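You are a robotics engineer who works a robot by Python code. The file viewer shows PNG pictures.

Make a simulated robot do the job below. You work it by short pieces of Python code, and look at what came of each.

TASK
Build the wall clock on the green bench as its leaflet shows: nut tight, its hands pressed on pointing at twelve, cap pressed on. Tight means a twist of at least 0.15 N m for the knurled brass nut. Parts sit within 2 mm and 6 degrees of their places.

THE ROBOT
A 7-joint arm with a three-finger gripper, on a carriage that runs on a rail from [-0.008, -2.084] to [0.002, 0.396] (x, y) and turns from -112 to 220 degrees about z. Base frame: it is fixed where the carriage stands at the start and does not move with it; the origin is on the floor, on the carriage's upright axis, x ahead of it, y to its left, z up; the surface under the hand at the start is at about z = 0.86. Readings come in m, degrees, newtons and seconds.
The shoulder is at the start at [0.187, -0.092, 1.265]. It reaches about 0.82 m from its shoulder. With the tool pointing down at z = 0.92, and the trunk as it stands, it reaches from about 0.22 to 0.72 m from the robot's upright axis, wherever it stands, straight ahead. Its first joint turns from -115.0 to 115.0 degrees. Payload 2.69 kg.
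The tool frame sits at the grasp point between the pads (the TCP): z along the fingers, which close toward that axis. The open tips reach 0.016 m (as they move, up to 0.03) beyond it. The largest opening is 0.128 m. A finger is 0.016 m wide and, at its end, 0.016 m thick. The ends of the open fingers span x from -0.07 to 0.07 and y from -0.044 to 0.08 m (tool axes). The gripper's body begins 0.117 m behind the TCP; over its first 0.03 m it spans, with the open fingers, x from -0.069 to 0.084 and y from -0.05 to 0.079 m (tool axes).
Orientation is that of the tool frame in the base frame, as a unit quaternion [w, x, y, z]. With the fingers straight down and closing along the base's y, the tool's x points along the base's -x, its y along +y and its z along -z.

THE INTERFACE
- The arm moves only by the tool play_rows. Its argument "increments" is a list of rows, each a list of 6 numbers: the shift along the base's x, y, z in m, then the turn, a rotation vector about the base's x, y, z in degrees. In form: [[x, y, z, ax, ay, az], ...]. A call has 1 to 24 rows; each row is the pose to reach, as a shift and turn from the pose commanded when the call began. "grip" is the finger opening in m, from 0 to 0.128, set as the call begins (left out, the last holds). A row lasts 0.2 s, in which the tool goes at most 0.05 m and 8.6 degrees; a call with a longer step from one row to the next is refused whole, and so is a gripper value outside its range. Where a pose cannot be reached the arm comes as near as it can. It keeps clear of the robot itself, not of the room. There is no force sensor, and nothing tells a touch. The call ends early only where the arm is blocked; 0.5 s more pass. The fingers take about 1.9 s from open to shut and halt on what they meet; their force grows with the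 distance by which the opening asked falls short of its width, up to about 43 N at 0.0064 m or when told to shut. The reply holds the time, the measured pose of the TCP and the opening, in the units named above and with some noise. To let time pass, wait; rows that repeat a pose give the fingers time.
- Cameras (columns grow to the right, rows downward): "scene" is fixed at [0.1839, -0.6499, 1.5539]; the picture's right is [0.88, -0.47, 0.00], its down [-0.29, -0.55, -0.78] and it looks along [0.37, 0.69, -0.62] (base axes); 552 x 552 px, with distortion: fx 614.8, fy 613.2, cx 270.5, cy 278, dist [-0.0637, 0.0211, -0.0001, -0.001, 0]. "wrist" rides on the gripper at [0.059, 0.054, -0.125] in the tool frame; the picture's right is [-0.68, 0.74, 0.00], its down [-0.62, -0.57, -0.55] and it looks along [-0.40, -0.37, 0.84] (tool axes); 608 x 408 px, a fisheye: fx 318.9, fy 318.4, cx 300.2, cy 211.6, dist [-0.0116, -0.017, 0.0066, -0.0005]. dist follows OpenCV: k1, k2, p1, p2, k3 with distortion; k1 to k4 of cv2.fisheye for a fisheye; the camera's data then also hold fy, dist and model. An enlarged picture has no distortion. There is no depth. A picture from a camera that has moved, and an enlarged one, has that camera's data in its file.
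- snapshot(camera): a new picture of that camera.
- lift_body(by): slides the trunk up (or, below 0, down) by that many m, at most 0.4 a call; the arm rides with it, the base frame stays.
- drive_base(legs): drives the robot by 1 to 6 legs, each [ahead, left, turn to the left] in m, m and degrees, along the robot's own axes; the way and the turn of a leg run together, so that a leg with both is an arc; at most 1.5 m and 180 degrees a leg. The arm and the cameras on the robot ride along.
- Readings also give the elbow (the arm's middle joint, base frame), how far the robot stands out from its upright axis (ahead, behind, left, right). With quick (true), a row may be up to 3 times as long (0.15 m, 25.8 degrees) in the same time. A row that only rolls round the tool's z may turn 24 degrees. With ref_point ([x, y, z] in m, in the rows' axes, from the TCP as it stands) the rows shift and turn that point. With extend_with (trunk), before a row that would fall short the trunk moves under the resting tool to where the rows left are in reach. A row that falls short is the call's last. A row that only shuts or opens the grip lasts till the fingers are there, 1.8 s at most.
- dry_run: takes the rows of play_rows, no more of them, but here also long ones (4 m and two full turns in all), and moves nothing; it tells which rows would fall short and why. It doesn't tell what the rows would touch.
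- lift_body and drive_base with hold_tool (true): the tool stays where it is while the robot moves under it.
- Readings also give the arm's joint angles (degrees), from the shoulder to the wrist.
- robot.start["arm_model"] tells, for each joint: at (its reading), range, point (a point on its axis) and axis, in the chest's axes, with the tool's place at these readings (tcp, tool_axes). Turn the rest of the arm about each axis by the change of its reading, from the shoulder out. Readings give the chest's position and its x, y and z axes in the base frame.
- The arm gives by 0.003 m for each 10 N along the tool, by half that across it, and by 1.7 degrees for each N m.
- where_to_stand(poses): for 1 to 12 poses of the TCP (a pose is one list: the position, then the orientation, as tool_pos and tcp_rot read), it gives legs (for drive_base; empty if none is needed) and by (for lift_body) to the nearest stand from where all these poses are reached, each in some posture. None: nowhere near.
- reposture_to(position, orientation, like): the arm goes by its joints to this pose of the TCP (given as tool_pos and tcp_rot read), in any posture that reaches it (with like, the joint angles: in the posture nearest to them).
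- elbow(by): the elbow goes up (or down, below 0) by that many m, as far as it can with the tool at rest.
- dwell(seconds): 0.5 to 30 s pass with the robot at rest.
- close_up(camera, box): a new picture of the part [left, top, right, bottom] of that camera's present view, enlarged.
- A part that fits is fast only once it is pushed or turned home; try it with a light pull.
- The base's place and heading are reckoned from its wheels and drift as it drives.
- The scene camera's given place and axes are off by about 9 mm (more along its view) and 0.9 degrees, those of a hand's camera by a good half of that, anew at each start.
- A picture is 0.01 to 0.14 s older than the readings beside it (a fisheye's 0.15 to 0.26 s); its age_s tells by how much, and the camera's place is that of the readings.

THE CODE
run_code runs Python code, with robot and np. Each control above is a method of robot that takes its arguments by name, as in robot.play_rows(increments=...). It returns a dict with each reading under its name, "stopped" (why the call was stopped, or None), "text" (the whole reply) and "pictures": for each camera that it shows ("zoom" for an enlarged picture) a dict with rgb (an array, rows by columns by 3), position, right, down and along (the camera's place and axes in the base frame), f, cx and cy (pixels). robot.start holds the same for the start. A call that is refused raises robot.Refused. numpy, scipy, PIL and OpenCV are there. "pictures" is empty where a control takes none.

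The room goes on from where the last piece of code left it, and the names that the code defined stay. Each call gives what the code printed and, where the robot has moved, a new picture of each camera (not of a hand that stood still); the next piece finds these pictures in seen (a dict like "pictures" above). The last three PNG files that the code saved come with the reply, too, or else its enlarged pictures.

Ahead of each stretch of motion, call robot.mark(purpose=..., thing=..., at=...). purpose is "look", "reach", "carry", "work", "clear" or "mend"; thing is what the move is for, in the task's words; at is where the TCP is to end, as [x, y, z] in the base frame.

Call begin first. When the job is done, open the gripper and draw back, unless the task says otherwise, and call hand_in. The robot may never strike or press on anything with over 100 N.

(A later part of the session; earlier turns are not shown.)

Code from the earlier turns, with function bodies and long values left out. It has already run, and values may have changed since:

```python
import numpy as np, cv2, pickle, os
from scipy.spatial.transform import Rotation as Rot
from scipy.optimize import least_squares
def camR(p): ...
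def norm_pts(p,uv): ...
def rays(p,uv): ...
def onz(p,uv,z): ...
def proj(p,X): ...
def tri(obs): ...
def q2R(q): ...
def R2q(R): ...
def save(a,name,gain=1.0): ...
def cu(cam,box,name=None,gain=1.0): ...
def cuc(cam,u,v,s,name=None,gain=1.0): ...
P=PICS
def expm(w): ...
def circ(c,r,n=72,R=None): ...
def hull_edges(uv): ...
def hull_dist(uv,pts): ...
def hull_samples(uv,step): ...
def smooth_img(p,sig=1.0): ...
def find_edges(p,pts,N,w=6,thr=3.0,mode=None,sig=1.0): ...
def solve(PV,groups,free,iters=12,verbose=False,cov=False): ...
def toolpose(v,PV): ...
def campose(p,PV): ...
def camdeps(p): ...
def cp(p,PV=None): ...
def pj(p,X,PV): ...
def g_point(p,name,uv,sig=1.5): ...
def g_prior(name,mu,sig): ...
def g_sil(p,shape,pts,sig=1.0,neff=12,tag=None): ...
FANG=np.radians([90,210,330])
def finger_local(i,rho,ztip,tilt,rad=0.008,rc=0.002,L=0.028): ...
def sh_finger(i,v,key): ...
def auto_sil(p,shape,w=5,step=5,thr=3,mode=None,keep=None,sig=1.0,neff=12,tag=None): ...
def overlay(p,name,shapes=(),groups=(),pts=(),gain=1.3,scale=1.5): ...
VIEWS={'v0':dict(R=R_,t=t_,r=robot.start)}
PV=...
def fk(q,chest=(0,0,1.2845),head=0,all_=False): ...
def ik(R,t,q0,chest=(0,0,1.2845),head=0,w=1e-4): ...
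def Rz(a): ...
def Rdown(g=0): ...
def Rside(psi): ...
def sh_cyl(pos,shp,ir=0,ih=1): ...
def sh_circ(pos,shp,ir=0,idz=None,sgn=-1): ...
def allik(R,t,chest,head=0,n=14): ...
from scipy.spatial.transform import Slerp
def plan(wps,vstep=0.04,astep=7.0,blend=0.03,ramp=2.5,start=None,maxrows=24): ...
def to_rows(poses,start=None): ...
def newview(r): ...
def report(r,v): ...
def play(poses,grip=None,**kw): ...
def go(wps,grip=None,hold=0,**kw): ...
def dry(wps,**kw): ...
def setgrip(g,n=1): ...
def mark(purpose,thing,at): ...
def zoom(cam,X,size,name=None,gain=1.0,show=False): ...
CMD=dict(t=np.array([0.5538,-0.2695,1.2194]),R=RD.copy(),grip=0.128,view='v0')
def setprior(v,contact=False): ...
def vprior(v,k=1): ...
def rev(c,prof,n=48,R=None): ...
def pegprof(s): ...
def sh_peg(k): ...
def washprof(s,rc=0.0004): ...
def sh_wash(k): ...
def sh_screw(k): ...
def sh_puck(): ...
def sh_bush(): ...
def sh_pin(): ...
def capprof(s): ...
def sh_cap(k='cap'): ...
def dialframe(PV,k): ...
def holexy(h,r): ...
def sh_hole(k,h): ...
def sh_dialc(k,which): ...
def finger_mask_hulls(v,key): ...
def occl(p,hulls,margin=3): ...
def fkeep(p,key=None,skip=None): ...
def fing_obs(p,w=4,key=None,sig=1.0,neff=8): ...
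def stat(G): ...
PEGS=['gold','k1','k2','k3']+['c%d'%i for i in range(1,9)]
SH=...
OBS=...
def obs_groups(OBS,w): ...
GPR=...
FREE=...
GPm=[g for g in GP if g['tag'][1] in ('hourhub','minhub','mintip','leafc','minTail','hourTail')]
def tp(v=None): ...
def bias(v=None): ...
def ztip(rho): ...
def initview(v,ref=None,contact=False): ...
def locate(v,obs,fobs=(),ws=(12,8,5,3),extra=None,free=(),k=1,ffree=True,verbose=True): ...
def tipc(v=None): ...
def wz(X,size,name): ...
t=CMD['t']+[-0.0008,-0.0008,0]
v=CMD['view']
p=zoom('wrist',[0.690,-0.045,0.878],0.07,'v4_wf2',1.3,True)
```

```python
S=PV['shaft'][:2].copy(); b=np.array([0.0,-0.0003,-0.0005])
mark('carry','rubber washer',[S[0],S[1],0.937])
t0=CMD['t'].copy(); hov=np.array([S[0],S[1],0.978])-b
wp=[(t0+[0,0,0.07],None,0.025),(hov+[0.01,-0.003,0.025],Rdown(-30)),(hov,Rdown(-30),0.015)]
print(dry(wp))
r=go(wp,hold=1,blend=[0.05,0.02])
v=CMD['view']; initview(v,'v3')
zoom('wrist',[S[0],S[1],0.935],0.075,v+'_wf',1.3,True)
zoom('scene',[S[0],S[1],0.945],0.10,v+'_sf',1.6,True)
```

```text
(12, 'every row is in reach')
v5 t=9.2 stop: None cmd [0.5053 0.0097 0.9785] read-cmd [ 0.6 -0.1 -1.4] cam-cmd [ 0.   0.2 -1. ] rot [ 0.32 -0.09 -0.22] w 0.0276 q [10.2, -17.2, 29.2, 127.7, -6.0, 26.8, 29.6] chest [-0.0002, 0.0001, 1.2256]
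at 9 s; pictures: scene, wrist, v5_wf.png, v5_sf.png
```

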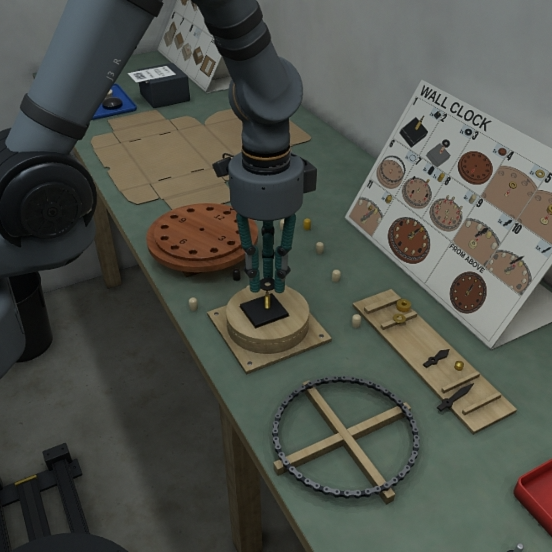

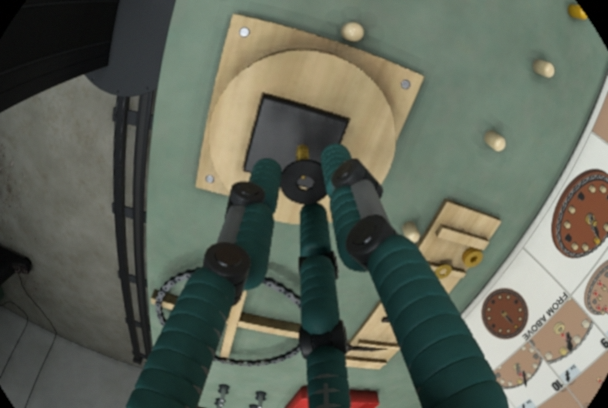

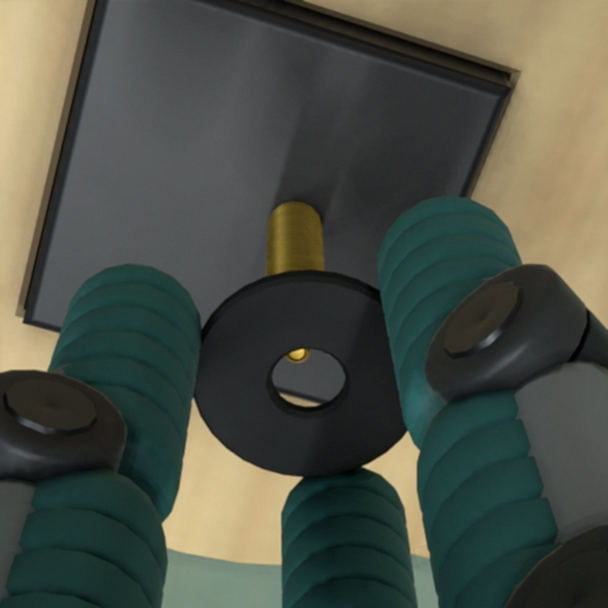

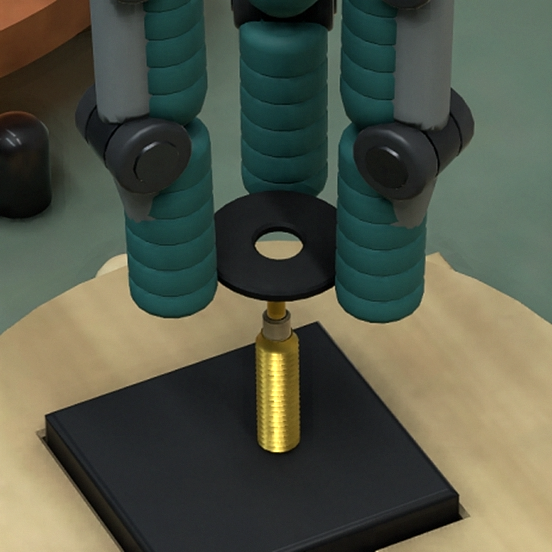

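```python
def sh_held(k,prof,deps=()):
    def fn(PV):
        d=PV[k]; return rev(d[:3],prof(PV),60,expm([d[3],d[4],0]))
    return fn,[k]+list(deps)
def pegX(k): return np.r_[PV[k][:2],0.87]
for k in 'ACD': wz(np.r_[PV['screw'+k][:2],0.8675],0.06,'s'+k)
for k in ('c8','c5','c4','c6','gold'): wz(pegX(k),0.06,k)
wz([0.71,-0.07,0.875],0.07,'nut'); wz([0.505,0.02,0.90],0.16,'puck'); wz([0.49,-0.24,0.88],0.25,'ring')
PV['rubH']=np.r_[tipc()+[0,0,0.0044],0,0]
SH['rubH']=sh_held('rubH',lambda PV:washprof(PV['rubS']),['rubS'])
O5={'v5_sA':['screwA'],'v5_sC':['screwC'],'v5_sD':['screwD'],'v5_c8':['c8'],'v5_c5':['c5'],'v5_c4':['c4'],'v5_c6':['c6'],'v5_nut':['nut','bw'],'v5_puck':['puck']}
G=locate('v5',{'v5_puck':['puck','screwA','screwC','c8']},['v5_sf'],ws=(12,8,5))
G=locate('v5',O5,['v5_wf','v5_sf'],ws=(10,6,4))
ims=[overlay(P[n],None,[SH[k] for k in O5[n]],G,scale=0.6) for n in O5]
save(np.vstack([np.hstack(ims[i*3:i*3+3]) for i in range(3)]),'o1')
cu('scene',[345,80,470,265],'s_l5',1.7); cu('scene',[372,145,464,237],'s_l6',1.7)
```

```text
v5 bias [0.96 0.16 0.43] [ 0.16  0.09 -0.12] sd [0.09 0.16 0.22] f [0.0213 0.0307 0.0202] tip [0.5062 0.0099 0.9482]
  mad {('v5_puck', 'puck'): (110, 0.63), ('v5_puck', 'screwA'): (20, 0.93), ('v5_puck', 'screwC'): (17, 1.02), ('v5_puck', 'c8'): (44, 0.56), ('v5', 0): (22, 0.28), ('v5', 1): (47, 0.17), ('v5', 2): (49, 0.11)}
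v5 bias [ 0.76 -0.21 -0.04] [ 0.3  -0.05 -0.03] sd [0.04 0.06 0.06] f [0.0214 0.0297 0.0199] tip [0.5061 0.0096 0.9487]
  mad {('v5_sA', 'screwA'): (51, 1.67), ('v5_sC', 'screwC'): (44, 1.44), ('v5_sD', 'screwD'): (44, 1.37), ('v5_c8', 'c8'): (116, 1.04), ('v5_c5', 'c5'): (119, 1.19), ('v5_c4', 'c4'): (101, 0.91), ('v5_c6', 'c6'): (64, 0.7), ('v5_nut', 'nut'): (122, 1.22), ('v5_nut', 'bw'): (77, 1.8), ('v5_puck', 'puck'): (109, 0.83), ('v5', 0): (22, 0.2), ('v5', 1): (47, 0.5), ('v5', 2): (49, 0.27)}
at 9 s; pictures: o1.png, s_l5.png, s_l6.png
```

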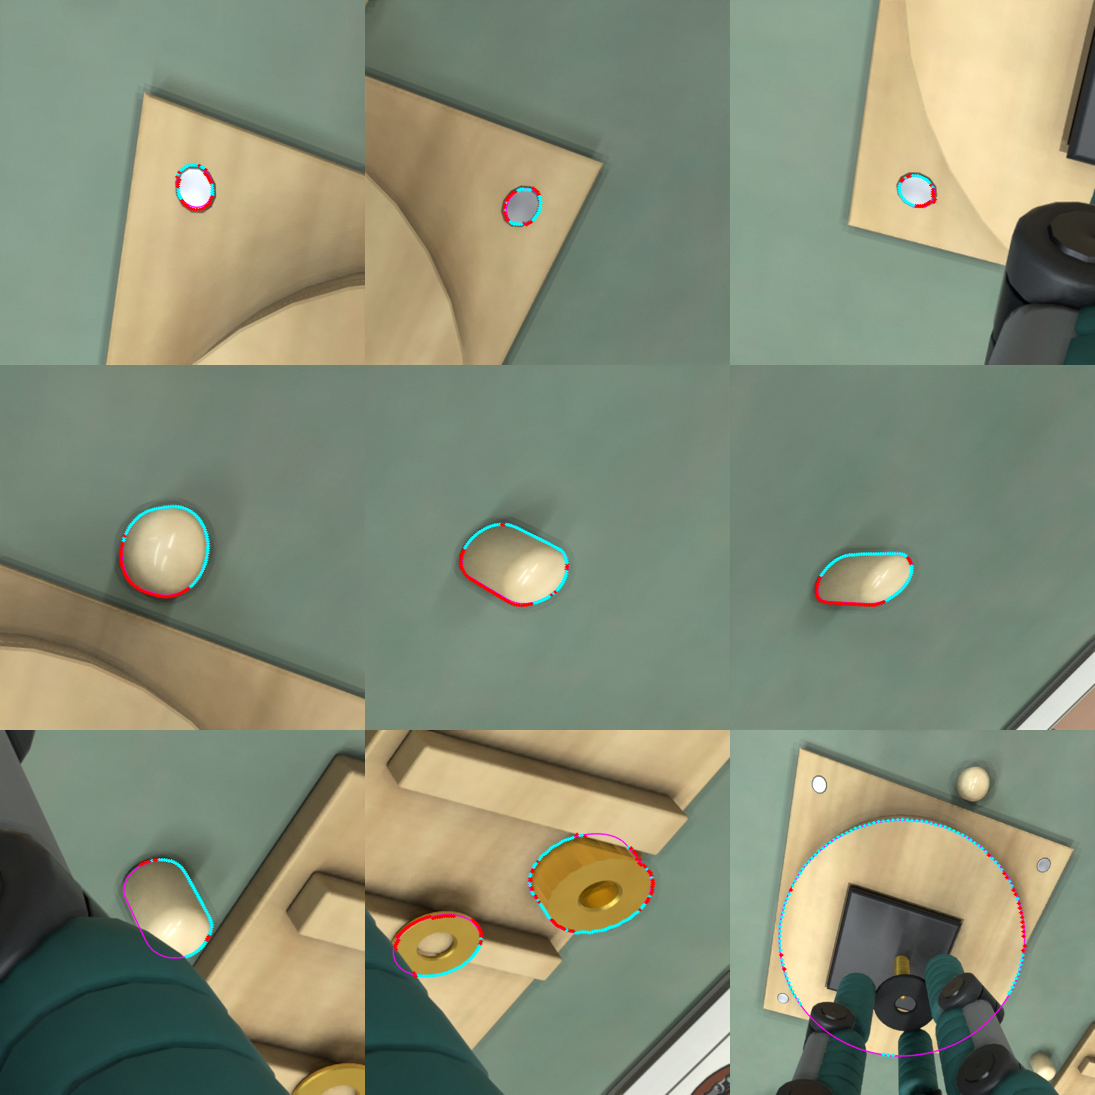

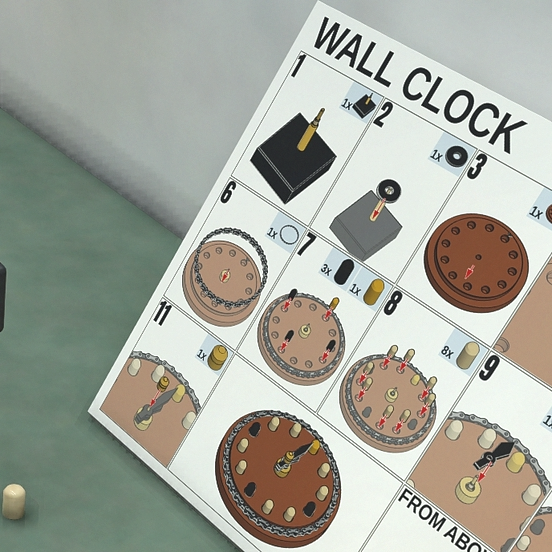

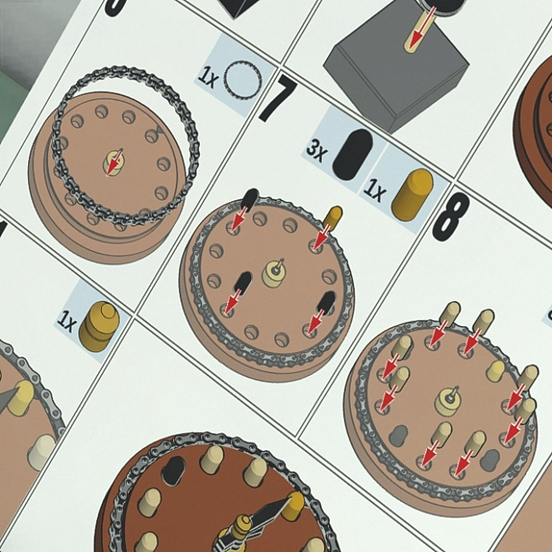

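```python
MODE={}
for k in 'ABCD': MODE['screw'+k]=(0.7,0,-0.7)
for k in PEGS: MODE[k]=(0.58,0.58,0.58) if k[0]=='k' else (-0.9,0.7,0)
MODE['rub']=MODE['rubH']=(0.58,0.58,0.58)
MODE['bw']=MODE['nut']=MODE['cap']=(-0.3,-0.2,0.9)
BIG=('puck','din','dout','dall')
def obs_groups(OBS,w):
    G=[]
    for n,L in OBS.items():
        p=P[n]; keep=fkeep(p) if (p['cam']=='wrist' or n.endswith('_sf')) and 'f_'+p['view'] in PV else None
        Rc,tc=campose(p,PV)
        for k in L:
            X=SH[k][0](PV).mean(0); pxmm=p['f']/max((X-tc)@Rc[:,2],0.02)/1000
            kp=keep
            if k in KEEP: kp=(lambda pts,N,k=k:KEEP[k](p,pts,N)&(keep(pts,N) if keep else True))
            g=auto_sil(p,SH[k],w=w,step=4 if k not in BIG else 8,thr=2,mode=MODE.get(k),keep=kp,sig=max(0.7,0.1*pxmm),neff=8 if k not in BIG else 16,tag=(n,k))
            if g: G.append(g)
    return G
KEEP={}
PV['screwS'][0]=0.0038; PV['capS']=np.array([0.0065,0.013,0.0028,0.003]); PV['cap'][2]=0.8802
OBS.update(O5); OBS['v2_sf']=['rub','nut','bw']
OBS.update({'v3_wf':['rub','bw'],'v3_sC':['screwC'],'v3_sB':['screwB'],'v3_c5':['c5'],'v3_cap':['cap']})
FOBS=['s_f12','s_f3','w_f1','w_f2','w_f3','v2_wf','v3_wf','v5_wf','v5_sf']
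GPR+= [g_prior('capS',[0.0065,0.013,0.0028,0.003],[0.001]*4),g_prior('f_v3',[0.030,0.030,0.02],[0.0005,0.0005,0.02]),g_prior('f_v5',[0.0217,0.0297,0.02],[0.0005,0.0005,0.02])]
FREE+=['v3','v5','f_v3','f_v5']
def fullBA(ws=(5,4,3)):
    global G
    for w in ws:
        G=obs_groups(OBS,w)
        for n in FOBS: G+=fing_obs(P[n],w=min(w,4))
        c,sd=solve(PV,G+GPm+GPR+[vprior(v,LOOSE.get(v,1)) for v in VIEWS if v in FREE],FREE,4,cov=True); print(w,c)
    return sd
LOOSE={'v2':2,'v3':2}
sd=fullBA((6,4,3))
for k in FREE: print(k,PV[k],(sd[k]*1000).round(2))
print({g['tag']:round(float(np.median(abs(g['f'](PV)))),2) for g in G if np.median(abs(g['f'](PV)))>0.6})
for v in ('v0','v1','v2','v3','v5'): print(v,bias(v)[0]*1000,bias(v)[1])
```

```text
6 306.64799706108704
4 264.7855981382141
3 250.6266722852813
scene [-0.0074  0.0144  0.0058 -0.0056  0.0107 -0.0007] [0.5  0.5  1.08 1.01 1.12 1.11]
mount [ 0.0025 -0.0108  0.0034  0.0051 -0.0016 -0.0013] [0.88 0.84 0.4  0.18 0.18 0.5 ]
f_v0 [0.0723 0.0159 0.0199] [0.15 0.26 7.48]
f_v2 [0.0281 0.03   0.0208] [ 0.15  0.26 29.63]
fshape [0.008  0.0028] [0.03 0.39]
v0 [-0.001   0.0001  0.0005  0.0003 -0.0001  0.0003] [0.92 0.85 1.03 0.43 0.46 0.47]
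v1 [-0.0005  0.0006 -0.0003 -0.0001  0.0002 -0.0004] [1.18 1.4  1.09 0.49 0.48 0.48]
v2 [ 0.0002  0.0009 -0.0012 -0.0014 -0.0006 -0.0007] [1.25 1.39 1.14 0.49 0.48 0.48]
puck [0.5046 0.0094 0.8989 0.0659] [0.44 0.5  0.61 0.13]
shaft [0.5048 0.0093 0.9459] [0.44 0.5  0.57]
shS [0.0039 0.9058 0.9299 0.0017] [0.03 0.61 0.6  0.03]
cap [ 0.7137 -0.2111  0.8799] [0.52 0.44 0.87]
capS [0.0064 0.0125 0.0028 0.0035] [0.04 0.59 0.63 0.59]
rub [ 0.6876 -0.0415  0.8776] [0.49 0.47 0.63]
bw [ 0.695  -0.0866  0.8768] [0.49 0.44 0.64]
nut [ 0.7232 -0.0613  0.8765] [0.53 0.47 0.64]
rubS [0.014  0.0023 0.0043] [    0.04     0.16 31622.78]
bwS [0.0105 0.0018 0.0042] [    0.06     0.15 31622.78]
nutS [0.0118 0.0096 0.0049] [    0.05     0.14 31622.78]
screwS [0.0038 0.0001 0.8672] [0.03 0.11 0.64]
ztab [0.8596] [0.65]
pegS [0.007  0.0198 0.0035 1.0366] [  0.02   0.46   0.56 171.65]
dial0 [ 0.4953  0.2551  0.9083  0.4335 -0.      0.    ] [0.6  0.94 0.68 1.36 0.1  0.1 ]
dialS [0.0712 0.0071 0.0042 0.0881 0.1033 0.0071 0.0191] [0.15 0.04 0.14 0.19 0.21 0.1  0.16]
screwA [0.4417 0.0728 0.8676] [    0.51     0.59 31622.78]
screwB [ 0.5677 -0.054   0.8669] [    0.43     0.45 31622.78]
screwC [0.5679 0.0724 0.8674] [    0.46     0.58 31622.78]
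screwD [ 0.4413 -0.0534  0.8675] [    0.47     0.46 31622.78]
gold [0.7056 0.2274] [0.66 0.89]
k1 [0.7605 0.3991] [0.86 1.25]
k2 [0.6169 0.2147] [0.59 0.84]
k3 [0.5142 0.1486] [0.53 0.74]
c1 [0.7152 0.3887] [0.81 1.22]
c2 [0.6667 0.3293] [0.7  1.06]
c3 [0.663  0.2474] [0.64 0.91]
c4 [0.6862 0.148 ] [0.58 0.71]
c5 [0.6685 0.0621] [0.51 0.58]
c6 [ 0.6348 -0.053 ] [0.44 0.44]
c7 [0.4162 0.1111] [0.55 0.68]
c8 [0.5148 0.0956] [0.48 0.62]
hourhub [ 0.6874 -0.1823  0.8715] [0.87 0.65 1.33]
minhub [ 0.6533 -0.257   0.8716] [0.77 0.61 1.2 ]
mintip [ 0.7111 -0.2475  0.8711] [0.9  0.64 1.27]
leafc [0.7932 0.2249 0.8589] [5.07 6.8  6.01]
minTail [ 0.6349 -0.256   0.8706] [0.73 0.6  1.19]
hourTail [ 0.6686 -0.1815  0.8713] [0.82 0.64 1.31]
v3 [-0.0011 -0.0016  0.0005  0.0002  0.0006 -0.0004] [1.5  1.69 1.17 0.49 0.48 0.53]
v5 [ 0.0024 -0.0012 -0.0001  0.0001 -0.0001  0.0002] [1.05 0.9  1.05 0.44 0.5  0.44]
f_v3 [0.0301 0.0302 0.0229] [ 0.11  0.26 17.56]
f_v5 [0.0214 0.0297 0.0164] [0.08 0.26 9.45]
{('s_jig', 'screwB'): 0.64, ('s_jig', 'k3'): 0.66, ('v2_jig', 'screwB'): 0.63, ('v2_jig', 'screwC'): 0.67, ('w_l1', 'screwB'): 0.63, ('w_l1', 'k3'): 0.69, ('v5_nut', 'nut'): 0.76, ('v5_puck', 'puck'): 0.73, ('v3_c5', 'c5'): 0.9}
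v0 [ 0.2929 -0.0972  0.3969] [-0.0589 -0.05    0.0277]
v1 [ 0.0241 -0.0012 -0.1939] [-0.0261 -0.0797 -0.015 ]
v2 [-1.3976 -1.3541 -0.7708] [-0.1462  0.0112 -0.0721]
v3 [ 0.4136  0.1946 -0.709 ] [-0.164  -0.0328 -0.098 ]
v5 [ 0.3302 -0.1643 -0.2582] [ 0.2252  0.0294 -0.0719]
at 9 s; pictures: none, as the robot has not moved
```

```python
def fit_obj(obs,free,priors=(),ws=(8,5,3),extra=None):
    for w in ws:
        G=obs_groups(obs,w)
        if extra: G+=[g for g in extra(w) if g]
        c,sd=solve(PV,G+list(priors),free,5,cov=True)
    print({g['tag']:(len(g['pts']),round(float(np.median(abs(g['f'](PV)))),2)) for g in G if 'pts' in g})
    for k in free: print(k,PV[k],(sd[k]*1000).round(2))
    return G
def nomask(n): 
    P[n+'_']=P[n]; return n+'_'
def tips_keep(p,margin=2):
    v=p['view']; f=PV['f_'+v]; R,t=toolpose(v,PV)
    return occl(p,[finger_local(i,f[0],f[1],f[2],0.008,0.002,0.06)@R.T+t for i in range(3)],margin)
def held_obs(names,k,w,neff=10,mode=None):
    G=[]
    for n in names:
        p=P[n]; G.append(auto_sil(p,SH[k],w=w,step=4,thr=2,mode=mode if mode is not None else MODE.get(k),keep=tips_keep(p),sig=0.8,neff=neff,tag=(n,k)))
    return G
PV['rubH']=np.r_[tipc()+[0,0,0.0044],0,0]
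G=fit_obj({},['rubH'],extra=lambda w:held_obs(['v5_wf','v5_sf'],'rubH',w))
print('tip',tipc(),'off',(PV['rubH'][:3]-PV['shaft'])*1000)
overlay(P['v5_wf'],'o1',[SH['rubH'],SH['bush'],SH['pin']],G); overlay(P['v5_sf'],'o2',[SH['rubH'],SH['bush'],SH['pin']],G,gain=1.6)
```

```text
{('v5_wf', 'rubH'): (93, 0.17), ('v5_sf', 'rubH'): (43, 0.15)}
rubH [ 0.5056  0.0096  0.9531  0.0607 -0.0092] [0.06 0.04 0.06 4.94 7.77]
tip [0.5056 0.0096 0.9486] off [0.8809 0.2815 7.1391]
at 9 s; pictures: o1.png, o2.png
```

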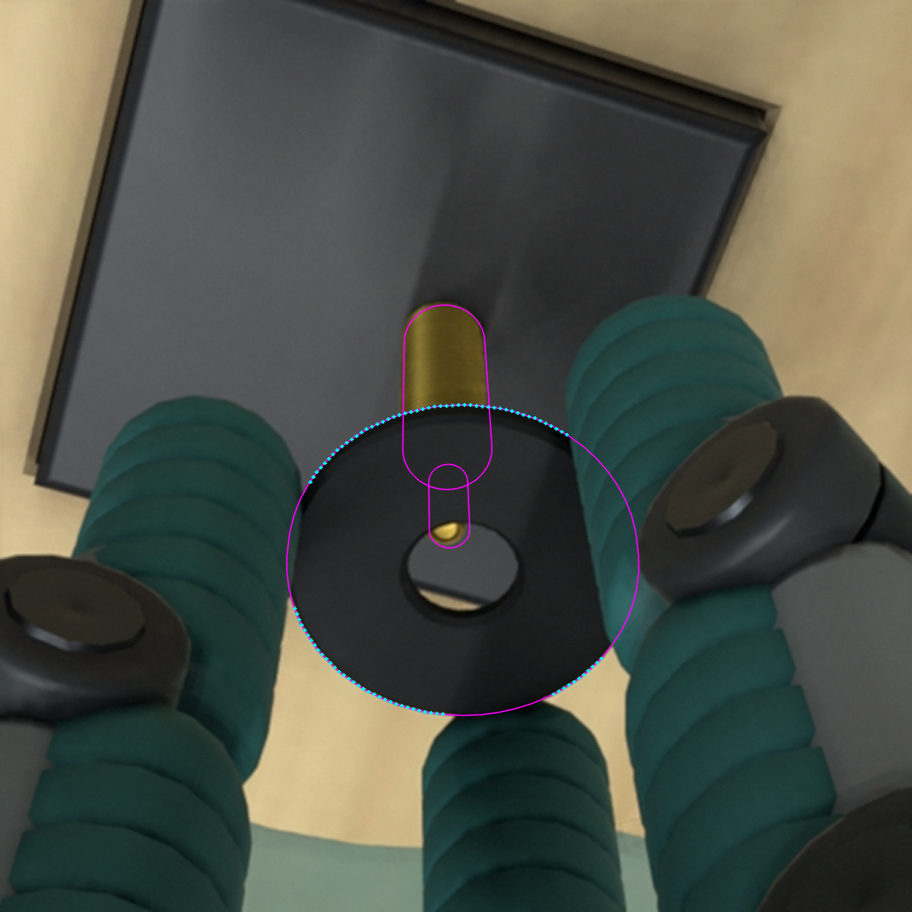

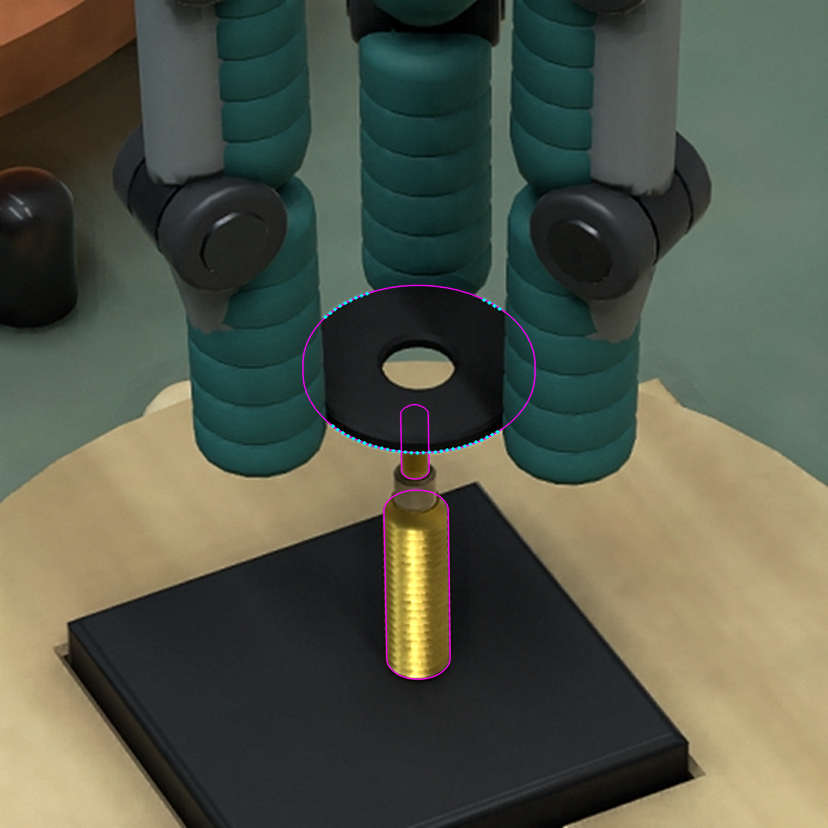

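```python
c0=CMD['t'].copy()
r=go([(c0+[-0.0009,-0.0003,-0.008],None,0.008),(c0+[-0.0009,-0.0003,-0.0418],None,0.008)],hold=1,blend=0.002,ramp=1.5)
v=CMD['view']; initview(v,'v5')
zoom('wrist',[S[0],S[1],0.915],0.075,v+'_wf',1.3,True)
zoom('scene',[S[0],S[1],0.92],0.10,v+'_sf',1.6,True)
wz([0.505,0.02,0.90],0.17,'puck')
G=locate(v,{v+'_puck':['puck','screwA','screwC'],v+'_wf':['pin']},[v+'_wf',v+'_sf'],ws=(8,5,3))
```

```text
v6 t=11.1 stop: None cmd [0.5044 0.0094 0.9367] read-cmd [-0.1 -0.9  0.8] cam-cmd [0.2 0.8 1. ] rot [-0.1  -0.44  0.01] w 0.0276 q [9.9, -17.0, 36.7, 129.1, -4.0, 16.1, 33.1] chest [-0.0004, 0.0001, 1.2256]
v6 bias [ 0.04  0.66 -0.44] [-0.07 -0.27 -0.08] sd [0.07 0.09 0.12] f [0.0214 0.0295 0.0199] tip [0.5046 0.01   0.9068]
  mad {('v6_puck', 'puck'): (91, 0.51), ('v6_puck', 'screwA'): (20, 0.86), ('v6_puck', 'screwC'): (17, 0.67), ('v6', 0): (25, 0.51), ('v6', 1): (45, 0.33), ('v6', 2): (46, 0.4)}
at 11 s; pictures: scene, wrist, v6_wf.png, v6_sf.png
```

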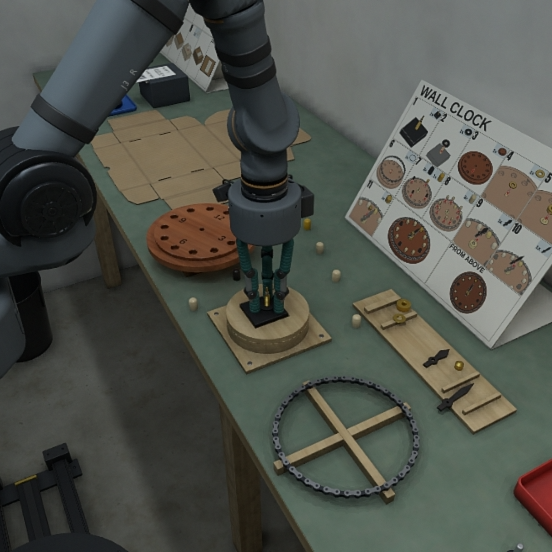

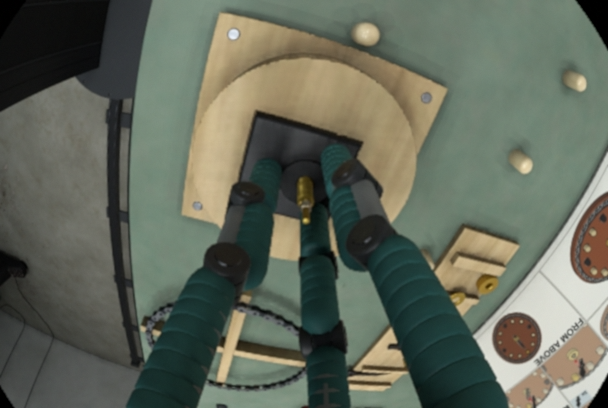

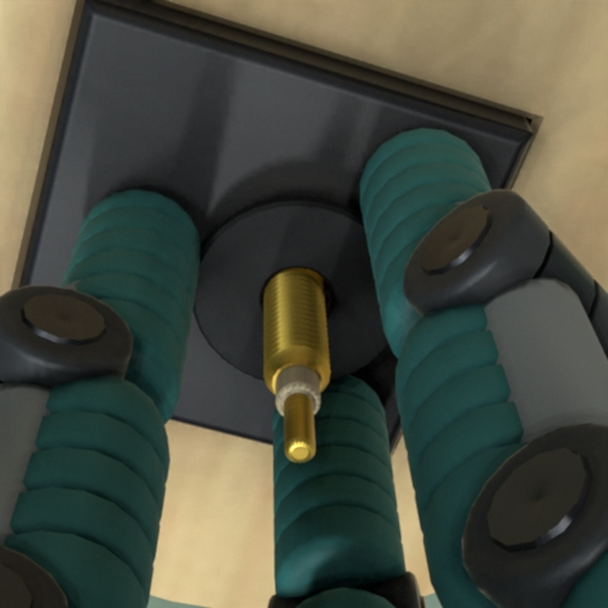

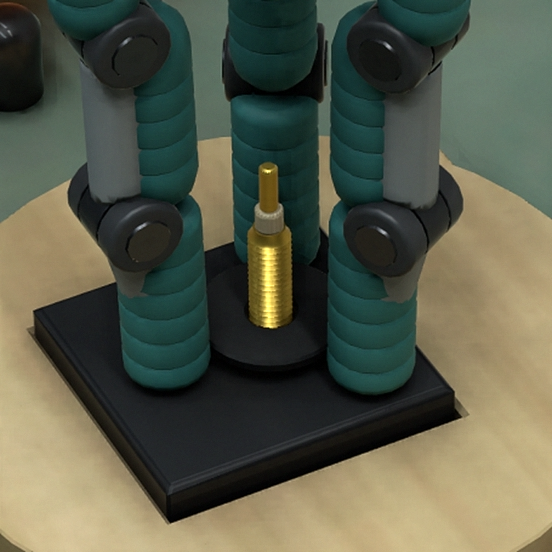

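```python
def hinge_pt(i,sg,x,v):
    R,t=tp(v); f=PV['f_'+v]; e=np.array([np.cos(FANG[i]),np.sin(FANG[i]),0]); tg=np.array([-e[1],e[0],0])
    return t+R@((f[0]+x[0])*e+sg*x[1]*tg+np.array([0,0,f[1]-x[2]]))
pk=[('v6_sf',2,(148,243)),('v6_sf',1,(373,244)),('v6_wf',2,(63,316)),('v6_wf',0,(457,236))]
def fh(x,pk): return np.concatenate([min([pj(P[n],hinge_pt(i,s,x,'v6'),PV)-uv for s in(1,-1)],key=np.linalg.norm) for n,i,uv in pk])
s=least_squares(fh,[0.005,0.011,0.038],args=(pk,)); print(s.x,s.fun.round(1))
s=least_squares(fh,[0.005,0.011,0.076],args=([('v6_sf',2,(137,58)),('v6_sf',1,(392,60)),('v6_wf',0,(531,502))],)); print(s.x,s.fun.round(1))
Dc=PV['dial0'][:3].copy(); yawD=np.degrees(PV['dial0'][3]); print(yawD)
def side(c,psi,r,z): 
    R=Rside(psi); return np.array([c[0],c[1],z])-r*R[:,2],R
def wts(L): return robot.where_to_stand(poses=[[float(x) for x in list(t)+R2q(R)] for t,R in L])['text'].replace('\n',' ')
for psi in (-10,-5,-2,2,6,12):
    pp=psi-yawD
    A=[side(Dc,psi,0.102,0.893),side(Dc,psi,0.15,0.893),side(Dc,psi,0.102,0.96)]
    B=[side(S,pp,0.102,0.905),side(S,pp,0.102,0.96),side(S,pp,0.145,0.905)]
    print(psi,'A',wts(A),'| B',wts(B),'| all',wts(A+B))
```

```text
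[0.0071 0.0093 0.04  ] [-0.6 -1.5  2.8  1.6 -0.5 -0.  -2.2  0.5]
[0.0061 0.0056 0.0781] [ -1.2   1.1 -10.7   3.2   4.3   1.2]
24.836018294598748
-10 A legs: [] by: -0.2 | B legs: [] by: 0.0 | all legs: [[0.0003, 0.0712, 0.0]] by: 0.0
-5 A legs: [] by: -0.1 | B legs: [] by: 0.0 | all legs: [[0.0003, 0.0712, 0.0]] by: 0.0
-2 A legs: [] by: -0.1 | B legs: [] by: 0.0 | all legs: [[0.0003, 0.0712, 0.0]] by: 0.0
2 A legs: [] by: 0.0 | B legs: [] by: 0.0 | all legs: [] by: 0.0
6 A legs: [] by: 0.0 | B legs: [] by: 0.0 | all legs: [] by: 0.0
12 A legs: [] by: 0.0 | B legs: [] by: 0.0 | all legs: [] by: 0.0
at 11 s; pictures: scene, wrist
```

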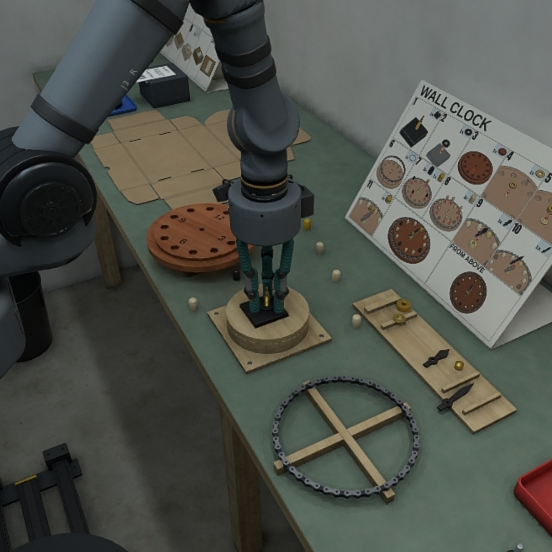

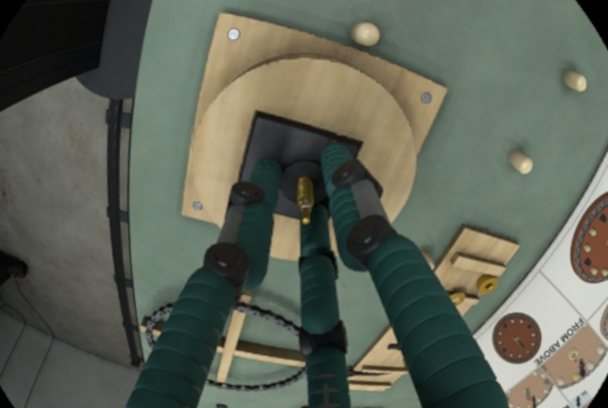

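```python
def slerp(R0,R1,s): return Slerp([0,1],Rot.from_matrix([R0,R1]))(s).as_matrix()
def drypath(L): 
    return robot.dry_run(increments=to_rows(L))['text']
c0=CMD['t'].copy()
for psi in (3,6,10):
    pp=psi-yawD; Rp=Rside(psi)
    L=[(c0+[0,0,0.07],CMD['R']),(np.array([0.44,0.12,1.02]),slerp(CMD['R'],Rp,0.4)),(np.array([0.36,0.21,0.98]),slerp(CMD['R'],Rp,0.85)),side(Dc,psi,0.155,0.90),side(Dc,psi,0.10,0.893)]
    L2=[side(Dc,psi,0.10,0.965),side(S,pp,0.10,0.965),side(S,pp,0.10,0.905),side(S,pp,0.145,0.905)]
    print(psi,drypath(L)); print('   ',drypath(L+L2))
    q=np.array(CMD['last']['joint angles'])
    for t,R in L+L2:
        q,e=ik(R,t,q,(0,0,1.2256)); print('      ',q.round(0),round(e,4))
```

```text
3 would fall short: row 3, 4, 5 (row 3: the arm would meet the robot's body; short by 0.072 m and 26.0 degrees; another posture of the arm reaches the last pose; with extend_with the robot looks for a place from which the rows are in reach)
    would fall short: row 3, 4, 5, 6, 7, 8, 9 (row 3: the arm would meet the robot's body; short by 0.072 m and 26.0 degrees; another posture of the arm reaches the last pose; with extend_with the robot looks for a place from which the rows are in reach)
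       [ 10. -17.  24. 127.  -9.  33.  29.] 0.0
       [  52. -107.   25.  147.   48.  -36.   72.] 0.0
       [  14. -135.   74.  126.  131.  -84.  128.] 0.0
       [  -4. -121.  101.   89.  154. -102.  130.] 0.0
       [   1. -114.  103.   89.  142. -104.  134.] 0.0
       [   7. -118.   88.  104.  141. -104.  134.] 0.0
       [  19. -125.   91.  117.  150.  -88.  138.] 0.0
       [  16. -123.  102.  104.  152.  -88.  137.] 0.0
       [  12. -129.  101.  100.  163.  -89.  130.] 0.0
6 would fall short: row 3, 4, 5 (row 3: the arm would meet the robot's body; short by 0.071 m and 26.0 degrees; another posture of the arm reaches the last pose; with extend_with the robot looks for a place from which the rows are in reach)
    would fall short: row 3, 4, 5, 6, 7, 8, 9 (row 3: the arm would meet the robot's body; short by 0.071 m and 26.0 degrees; another posture of the arm reaches the last pose; with extend_with the robot looks for a place from which the rows are in reach)
       [ 10. -17.  24. 127.  -9.  33.  29.] 0.0
       [  54. -107.   26.  147.   44.  -35.   73.] 0.0
       [  12. -135.   74.  130.  128.  -83.  132.] 0.0
       [  -4. -124.  101.   93.  151.  -99.  133.] 0.0
       [   2. -116.  103.   93.  140. -103.  137.] 0.0
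       [   6. -119.   88.  109.  138. -103.  138.] 0.0
       [  19. -128.   92.  120.  148.  -84.  140.] 0.0
       [  16. -126.  103.  106.  150.  -85.  138.] 0.0
       [  13. -134.  102.  102.  162.  -86.  131.] 0.0
10 would fall short: row 3, 4, 5 (row 3: joint 2, 4 at its end (1 is at the shoulder); short by 0.07 m and 25.0 degrees; another posture of the arm reaches the last pose; with extend_with the robot looks for a place from which the rows are in reach)
    would fall short: row 3, 4, 5, 6, 7, 8, 9 (row 3: joint 2, 4 at its end (1 is at the shoulder); short by 0.07 m and 25.0 degrees; another posture of the arm reaches the last pose; with extend_with the robot looks for a place from which the rows are in reach)
       [ 10. -17.  24. 127.  -9.  33.  29.] 0.0
       [  54. -105.   25.  147.   38.  -35.   76.] 0.0
       [   9. -135.   76.  134.  125.  -81.  138.] 0.0
       [  -4. -128.  102.   98.  149.  -95.  136.] 0.0
       [   1. -118.  104.   98.  137. -101.  142.] 0.0
       [   6. -121.   90.  114.  135. -101.  144.] 0.0
       [  18. -133.   94.  124.  146.  -79.  143.] 0.0
       [  16. -132.  105.  109.  149.  -81.  140.] 0.0
       [   2. -135.  104.  109.  164.  -73.  129.] 0.0042
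at 11 s; pictures: scene, wrist
```

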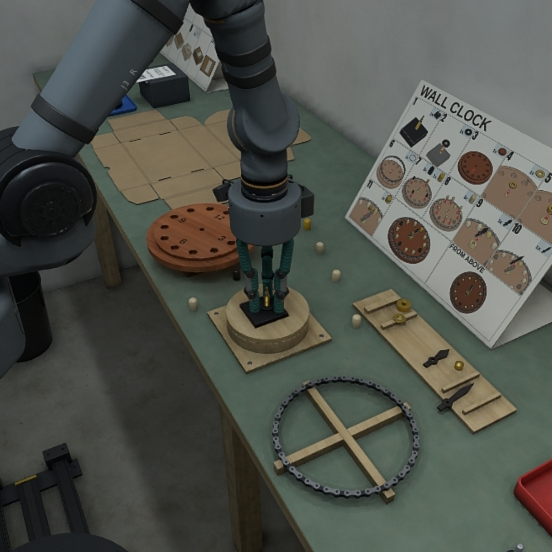

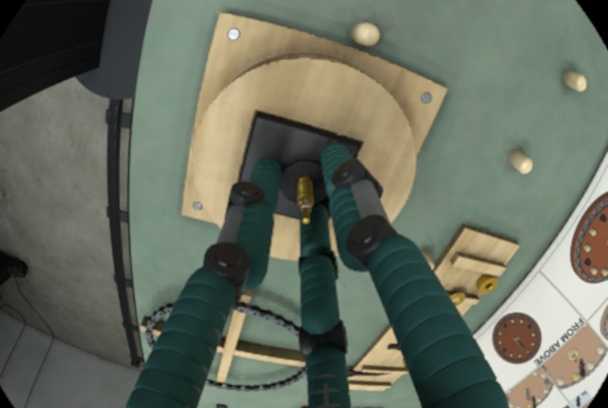

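```python
CH=(0,0,1.2256)
qn=np.array(CMD['last']['joint angles'])
qs,_=ik(CMD['R'],c0+[0,0,0.07],qn,CH)
for psi in (2,6):
  for j1 in (-60,-35,-10):
    pp=psi-yawD; Rp=Rside(psi); tg,_=side(Dc,psi,0.155,0.90)
    qg,e=ik(Rp,tg,[j1,-60,100,100,-90,95,-95],CH)
    L=[(c0+[0,0,0.07],CMD['R'])]
    for s in np.linspace(0,1,9)[1:]:
        R,t=fk(qs+(qg-qs)*s,CH); L.append((t,R))
    L[-1]=(tg,Rp)
    L2=[side(Dc,psi,0.10,0.893),side(Dc,psi,0.10,0.965),side(S,pp,0.10,0.965),side(S,pp,0.10,0.905),side(S,pp,0.145,0.905)]
    print(psi,j1,qg.round(0),round(e,4),np.array([l[0] for l in L]).round(2).tolist())
    print('   ',drypath(L+L2))
```

```text
2 -60 [-58. -70. 109. 112. -84.  80. -78.] 0.0 [[0.5, 0.01, 1.01], [0.45, 0.07, 0.96], [0.39, 0.1, 0.93], [0.36, 0.1, 0.92], [0.34, 0.11, 0.91], [0.34, 0.12, 0.9], [0.35, 0.15, 0.9], [0.35, 0.19, 0.9], [0.34, 0.25, 0.9]]
    would fall short: row 7, 8, 9, 10, 11, 12, 13, 14 (row 7: the arm would meet the robot's body; short by 0.009 m and 109.0 degrees; another posture of the arm reaches the last pose; with extend_with the robot looks for a place from which the rows are in reach)
2 -35 [-47. -83. 106. 108. -80.  82. -86.] 0.0 [[0.5, 0.01, 1.01], [0.45, 0.07, 0.97], [0.4, 0.1, 0.94], [0.36, 0.11, 0.92], [0.34, 0.11, 0.91], [0.34, 0.12, 0.9], [0.35, 0.15, 0.9], [0.35, 0.19, 0.9], [0.34, 0.25, 0.9]]
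    would fall short: row 7, 8, 9, 10, 11, 12, 13, 14 (row 7: the arm would meet the robot's body; short by 0.009 m and 107.0 degrees; another posture of the arm reaches the last pose; with extend_with the robot looks for a place from which the rows are in reach)
2 -10 [-35. -95. 104. 103. -80.  88. -94.] 0.0 [[0.5, 0.01, 1.01], [0.45, 0.07, 0.97], [0.4, 0.09, 0.94], [0.37, 0.1, 0.92], [0.35, 0.11, 0.91], [0.35, 0.12, 0.91], [0.36, 0.15, 0.9], [0.36, 0.2, 0.9], [0.34, 0.25, 0.9]]
    would fall short: row 6, 7, 8, 9, 10, 11, 12, 13, 14 (row 6: the arm would meet the robot's body; short by 0.005 m and 122.0 degrees; another posture of the arm reaches the last pose; with extend_with the robot looks for a place from which the rows are in reach)
6 -60 [-60. -76. 112. 115. -81.  73. -71.] 0.0 [[0.5, 0.01, 1.01], [0.44, 0.07, 0.96], [0.39, 0.1, 0.93], [0.34, 0.11, 0.91], [0.32, 0.11, 0.9], [0.32, 0.11, 0.9], [0.34, 0.14, 0.9], [0.34, 0.18, 0.9], [0.34, 0.24, 0.9]]
    would fall short: row 7, 8, 9, 10, 11, 12, 13, 14 (row 7: the arm would meet the robot's body; short by 0.009 m and 113.0 degrees; another posture of the arm reaches the last pose; with extend_with the robot looks for a place from which the rows are in reach)
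6 -35 [-44. -94. 107. 110. -77.  78. -82.] 0.0 [[0.5, 0.01, 1.01], [0.45, 0.07, 0.96], [0.39, 0.1, 0.93], [0.35, 0.11, 0.91], [0.33, 0.11, 0.9], [0.33, 0.12, 0.9], [0.34, 0.14, 0.9], [0.35, 0.18, 0.9], [0.34, 0.24, 0.9]]
    would fall short: row 6, 7, 8, 9, 10, 11, 12, 13, 14 (row 6: the arm would meet the robot's body; short by 0.004 m and 133.0 degrees; another posture of the arm reaches the last pose; with extend_with the robot looks for a place from which the rows are in reach)
6 -10 [ -31. -105.  104.  105.  -79.   85.  -91.] 0.0 [[0.5, 0.01, 1.01], [0.45, 0.07, 0.97], [0.4, 0.09, 0.94], [0.36, 0.1, 0.92], [0.35, 0.11, 0.91], [0.35, 0.12, 0.9], [0.35, 0.14, 0.9], [0.35, 0.18, 0.9], [0.34, 0.24, 0.9]]
    would fall short: row 6, 7, 8, 9, 10, 11, 12, 13, 14 (row 6: the arm would meet the robot's body; short by 0.005 m and 124.0 degrees; another posture of the arm reaches the last pose; with extend_with the robot looks for a place from which the rows are in reach)
at 11 s; pictures: scene, wrist
```

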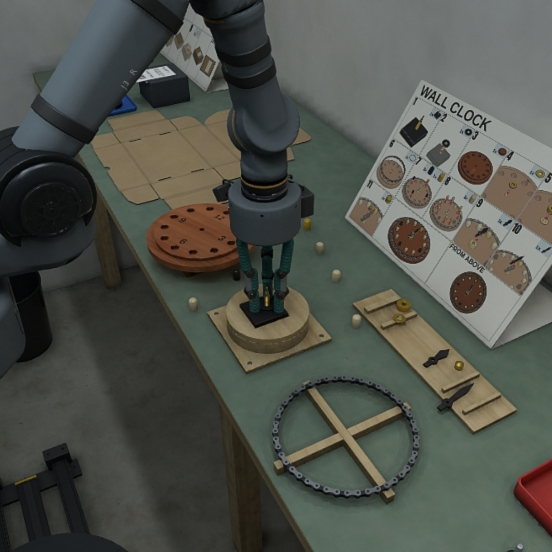

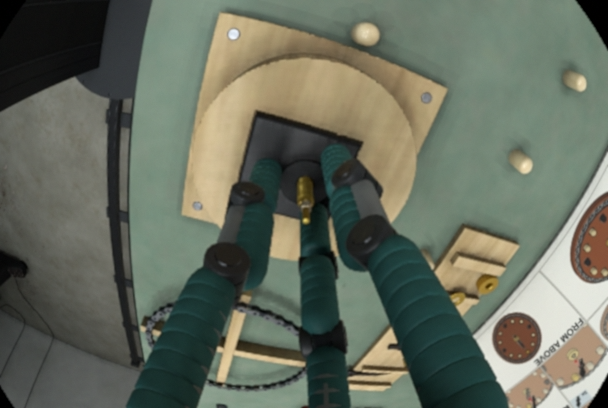

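```python
def wpath(W,Rs,n=14):
    from scipy.interpolate import CubicSpline
    u=np.linspace(0,1,len(W)); cs=CubicSpline(u,np.array(W),bc_type='natural'); sl=Slerp(np.linspace(0,1,len(Rs)),Rot.from_matrix(np.array(Rs)))
    out=[]
    for s in np.linspace(0,1,n+1)[1:]:
        R=sl(s).as_matrix(); out.append((cs(s)+0.28*R[:,2],R))
    return out
psi=3; pp=psi-yawD; Rp=Rside(psi); tg,_=side(Dc,psi,0.155,0.90)
w0=c0+[0,0,0.07+0.28]; w1=tg-0.28*Rp[:,2]
L2=[side(Dc,psi,0.10,0.893),side(Dc,psi,0.10,0.965),side(S,pp,0.10,0.965),side(S,pp,0.10,0.905),side(S,pp,0.145,0.905)]
for mid in ([0.33,0.30,1.15],[0.33,0.40,1.15],[0.30,0.48,1.15]):
  for Rm in (slerp(CMD['R'],Rp,0.5),slerp(Rdown(-110),Rside(-40),0.5),slerp(Rdown(-130),Rside(-50),0.65),slerp(Rdown(-60),Rside(20),0.4)):
    L=[(c0+[0,0,0.07],CMD['R'])]+wpath([w0,mid,w1],[CMD['R'],Rm,Rp])
    print(mid,L[7][0].round(2),drypath(L+L2)[:170])
```

```text
[0.33, 0.3, 1.15] [0.52 0.37 0.96] every row is in reach
[0.33, 0.3, 1.15] [0.49 0.19 0.95] would fall short: row 8, 9, 10, 11, 12, 13, 14, 15, 16, 17, 18, 19, 20 (row 8: joint 2, 7 at its end (1 is at the shoulder); short by 0.013 m and 6.0 degrees; another pos
[0.33, 0.3, 1.15] [0.49 0.12 1.  ] would fall short: row 8, 9, 10, 11, 12, 13, 14, 15, 16, 17, 18, 19, 20 (row 8: joint 2, 7 at its end (1 is at the shoulder); short by 0.032 m and 11.0 degrees; another po
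[0.33, 0.3, 1.15] [0.48 0.37 0.92] every row is in reach
[0.33, 0.4, 1.15] [0.52 0.47 0.96] every row is in reach
[0.33, 0.4, 1.15] [0.49 0.29 0.95] would fall short: row 11, 12, 13, 14, 15, 16, 17, 18, 19, 20 (row 11: the arm would meet the robot's body; short by 0.009 m and 4.0 degrees; another posture of the arm re
[0.33, 0.4, 1.15] [0.49 0.22 1.  ] would fall short: row 11, 12, 13, 14, 15, 16, 17, 18, 19, 20 (row 11: the arm would meet the robot's body; short by 0.01 m and 4.0 degrees; another posture of the arm rea
[0.33, 0.4, 1.15] [0.48 0.47 0.92] every row is in reach
[0.3, 0.48, 1.15] [0.49 0.55 0.96] would fall short: row 12, 13, 14, 15, 16, 17, 18, 19, 20 (row 12: the arm would meet the robot's body; short by 0.057 m and 8.0 degrees; another posture of the arm reache
[0.3, 0.48, 1.15] [0.46 0.37 0.95] would fall short: row 12, 13, 14, 15, 16, 17, 18, 19, 20 (row 12: the arm would meet the robot's body; short by 0.031 m and 10.0 degrees; another posture of the arm reach
[0.3, 0.48, 1.15] [0.46 0.3  1.  ] would fall short: row 12, 13, 14, 15, 16, 17, 18, 19, 20 (row 12: the arm would meet the robot's body; short by 0.027 m and 10.0 degrees; another posture of the arm reach
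[0.3, 0.48, 1.15] [0.45 0.55 0.92] would fall short: row 11, 12, 13, 14, 15, 16, 17, 18, 19, 20 (row 11: the arm would meet the robot's body; short by 0.003 m and 1.0 degrees; another posture of the arm re
at 11 s; pictures: scene, wrist
```

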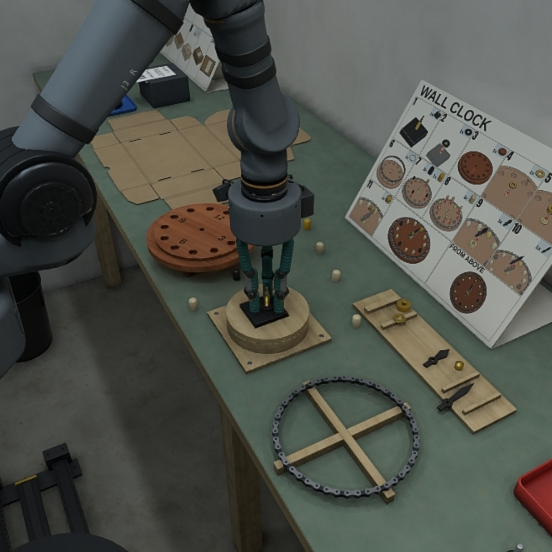

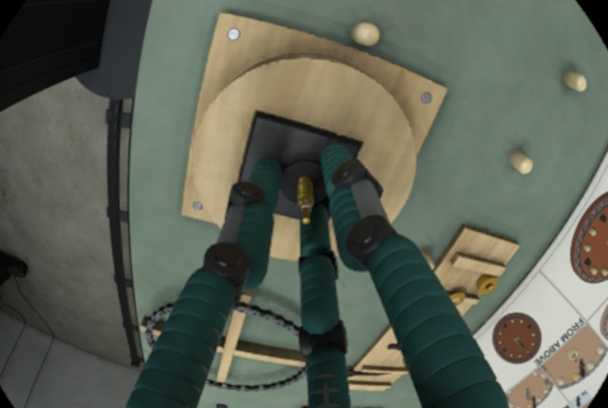

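```python
def grip_pts(w):
    rho=w/2+0.008; zt=ztip(rho); L=[]
    for i in range(3):
        e=np.array([np.cos(FANG[i]),np.sin(FANG[i]),0]); ez=np.array([0,0,1.])
        L.append(rev(rho*e+zt*ez,[(0.008,-z) for z in (0,0.01,0.02,0.03)],8))
        L.append(rev((rho+0.005)*e+zt*ez,[(0.013,-z) for z in (0.035,0.045,0.06,0.075,0.085)],8))
        for s in (0.33,0.66,1): L.append(circ(((1-s)*(rho+0.004)+s*0.032)*e+((1-s)*(zt-0.08)-s*0.117)*ez,0.012,8))
    L.append(rev([0,0,0],[(0.054,-z) for z in (0.117,0.14,0.165,0.19)]+[(0.045,-z) for z in (0.21,0.25,0.28)],16))
    L.append(np.array([[0.063+a,0.058+b,-0.135+c] for a in(-.022,.022) for b in(-.022,.022) for c in(-.022,.022)]))
    return np.vstack(L)
def sd_cyl(X,c,r,z0,z1):
    a=np.hypot(X[:,0]-c[0],X[:,1]-c[1])-r; b=np.maximum(z0-X[:,2],X[:,2]-z1)
    return np.minimum(np.maximum(a,b),0)+np.hypot(np.maximum(a,0),np.maximum(b,0))
def sd_box(X,lo,hi):
    q=np.maximum(np.array(lo)-X,X-np.array(hi)); return np.minimum(q.max(1),0)+np.linalg.norm(np.maximum(q,0),axis=1)
def leaf_sd(X):
    n=np.array([-np.cos(np.radians(25)),0,np.sin(np.radians(25))]); d=(X-[0.79,0,0.86])@n
    return np.maximum(d,np.maximum(X[:,1]-0.23,-0.21-X[:,1]))
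OBST={'table':lambda X:sd_box(X,[0.372,-2,0.80],[1.2,2,0.8596]),'puck':lambda X:sd_cyl(X,S,0.066,0.86,0.906),'shaft':lambda X:sd_cyl(X,S,0.004,0.9,0.946),'plate':lambda X:sd_box(X,[0.429,-0.066,0.85],[0.58,0.085,0.8675]),
'dial':lambda X:sd_cyl(X,Dc,0.1033,0.889,0.909),'riser':lambda X:sd_box(X,[0.435,0.195,0.85],[0.556,0.316,0.889]),'leaf':leaf_sd}
for k in PEGS: OBST[k]=(lambda X,c=PV[k].copy():sd_cyl(X,c,0.007,0.86,0.88))
def clearance(poses,w,skip=(),top=5):
    gp=grip_pts(w); out={}
    for i,(t,R) in enumerate(poses):
        X=gp@R.T+t
        for k,f in OBST.items():
            if k in skip: continue
            d=f(X).min()
            if k not in out or d<out[k][0]: out[k]=(d,i)
    return [(k,round(float(d)*1000,1),i) for k,(d,i) in sorted(out.items(),key=lambda a:a[1][0])[:top]]
tg,_=side(Dc,psi,0.152,0.893); w1=tg-0.28*Rp[:,2]
for mid in ([0.30,0.22,1.17],[0.30,0.26,1.17],[0.28,0.28,1.16],[0.30,0.30,1.19],[0.26,0.30,1.16],[0.26,0.26,1.14]):
    L=[(c0+[0,0,0.07],CMD['R'])]+wpath([w0,mid,w1],[CMD['R'],Rp],16)
    print(mid,L[8][0].round(2),drypath(L+L2)[:120],clearance([(c0+[0,0,0.07],CMD['R'])]+wpath([w0,mid,w1],[CMD['R'],Rp],40),0.046,top=3))
print(clearance(L2[:1],0.046),clearance(L2[3:]+[side(S,pp,r_,0.905) for r_ in (0.11,0.12,0.13)],0.042))
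```

```text
[0.3, 0.22, 1.17] [0.49 0.29 0.98] would fall short: row 20 (row 20: the arm would meet the robot's body; short by 0.092 m and 12.0 degrees; another postur [('dial', -9.9, 33), ('riser', 8.8, 33), ('table', 9.9, 40)]
[0.3, 0.26, 1.17] [0.49 0.33 0.98] every row is in reach [('dial', -9.8, 37), ('table', 9.9, 40), ('riser', 10.0, 35)]
[0.28, 0.28, 1.16] [0.47 0.35 0.97] every row is in reach [('dial', -9.8, 34), ('riser', 9.8, 33), ('table', 9.9, 40)]
[0.3, 0.3, 1.19] [0.49 0.37 1.  ] every row is in reach [('dial', -9.8, 36), ('table', 9.9, 40), ('riser', 15.4, 35)]
[0.26, 0.3, 1.16] [0.45 0.37 0.97] every row is in reach [('dial', -9.8, 33), ('table', 9.9, 40), ('riser', 14.6, 32)]
[0.26, 0.26, 1.14] [0.45 0.33 0.95] every row is in reach [('dial', -9.9, 34), ('riser', 4.5, 31), ('table', 9.9, 40)]
[('table', 2.4, 0), ('dial', 3.5, 0), ('riser', 7.8, 0), ('c7', 90.3, 0), ('k3', 103.5, 0)] [('puck', 6.1, 0), ('plate', 12.7, 0), ('c7', 14.7, 2), ('table', 15.4, 0), ('c8', 62.7, 0)]
at 11 s; pictures: scene, wrist
```

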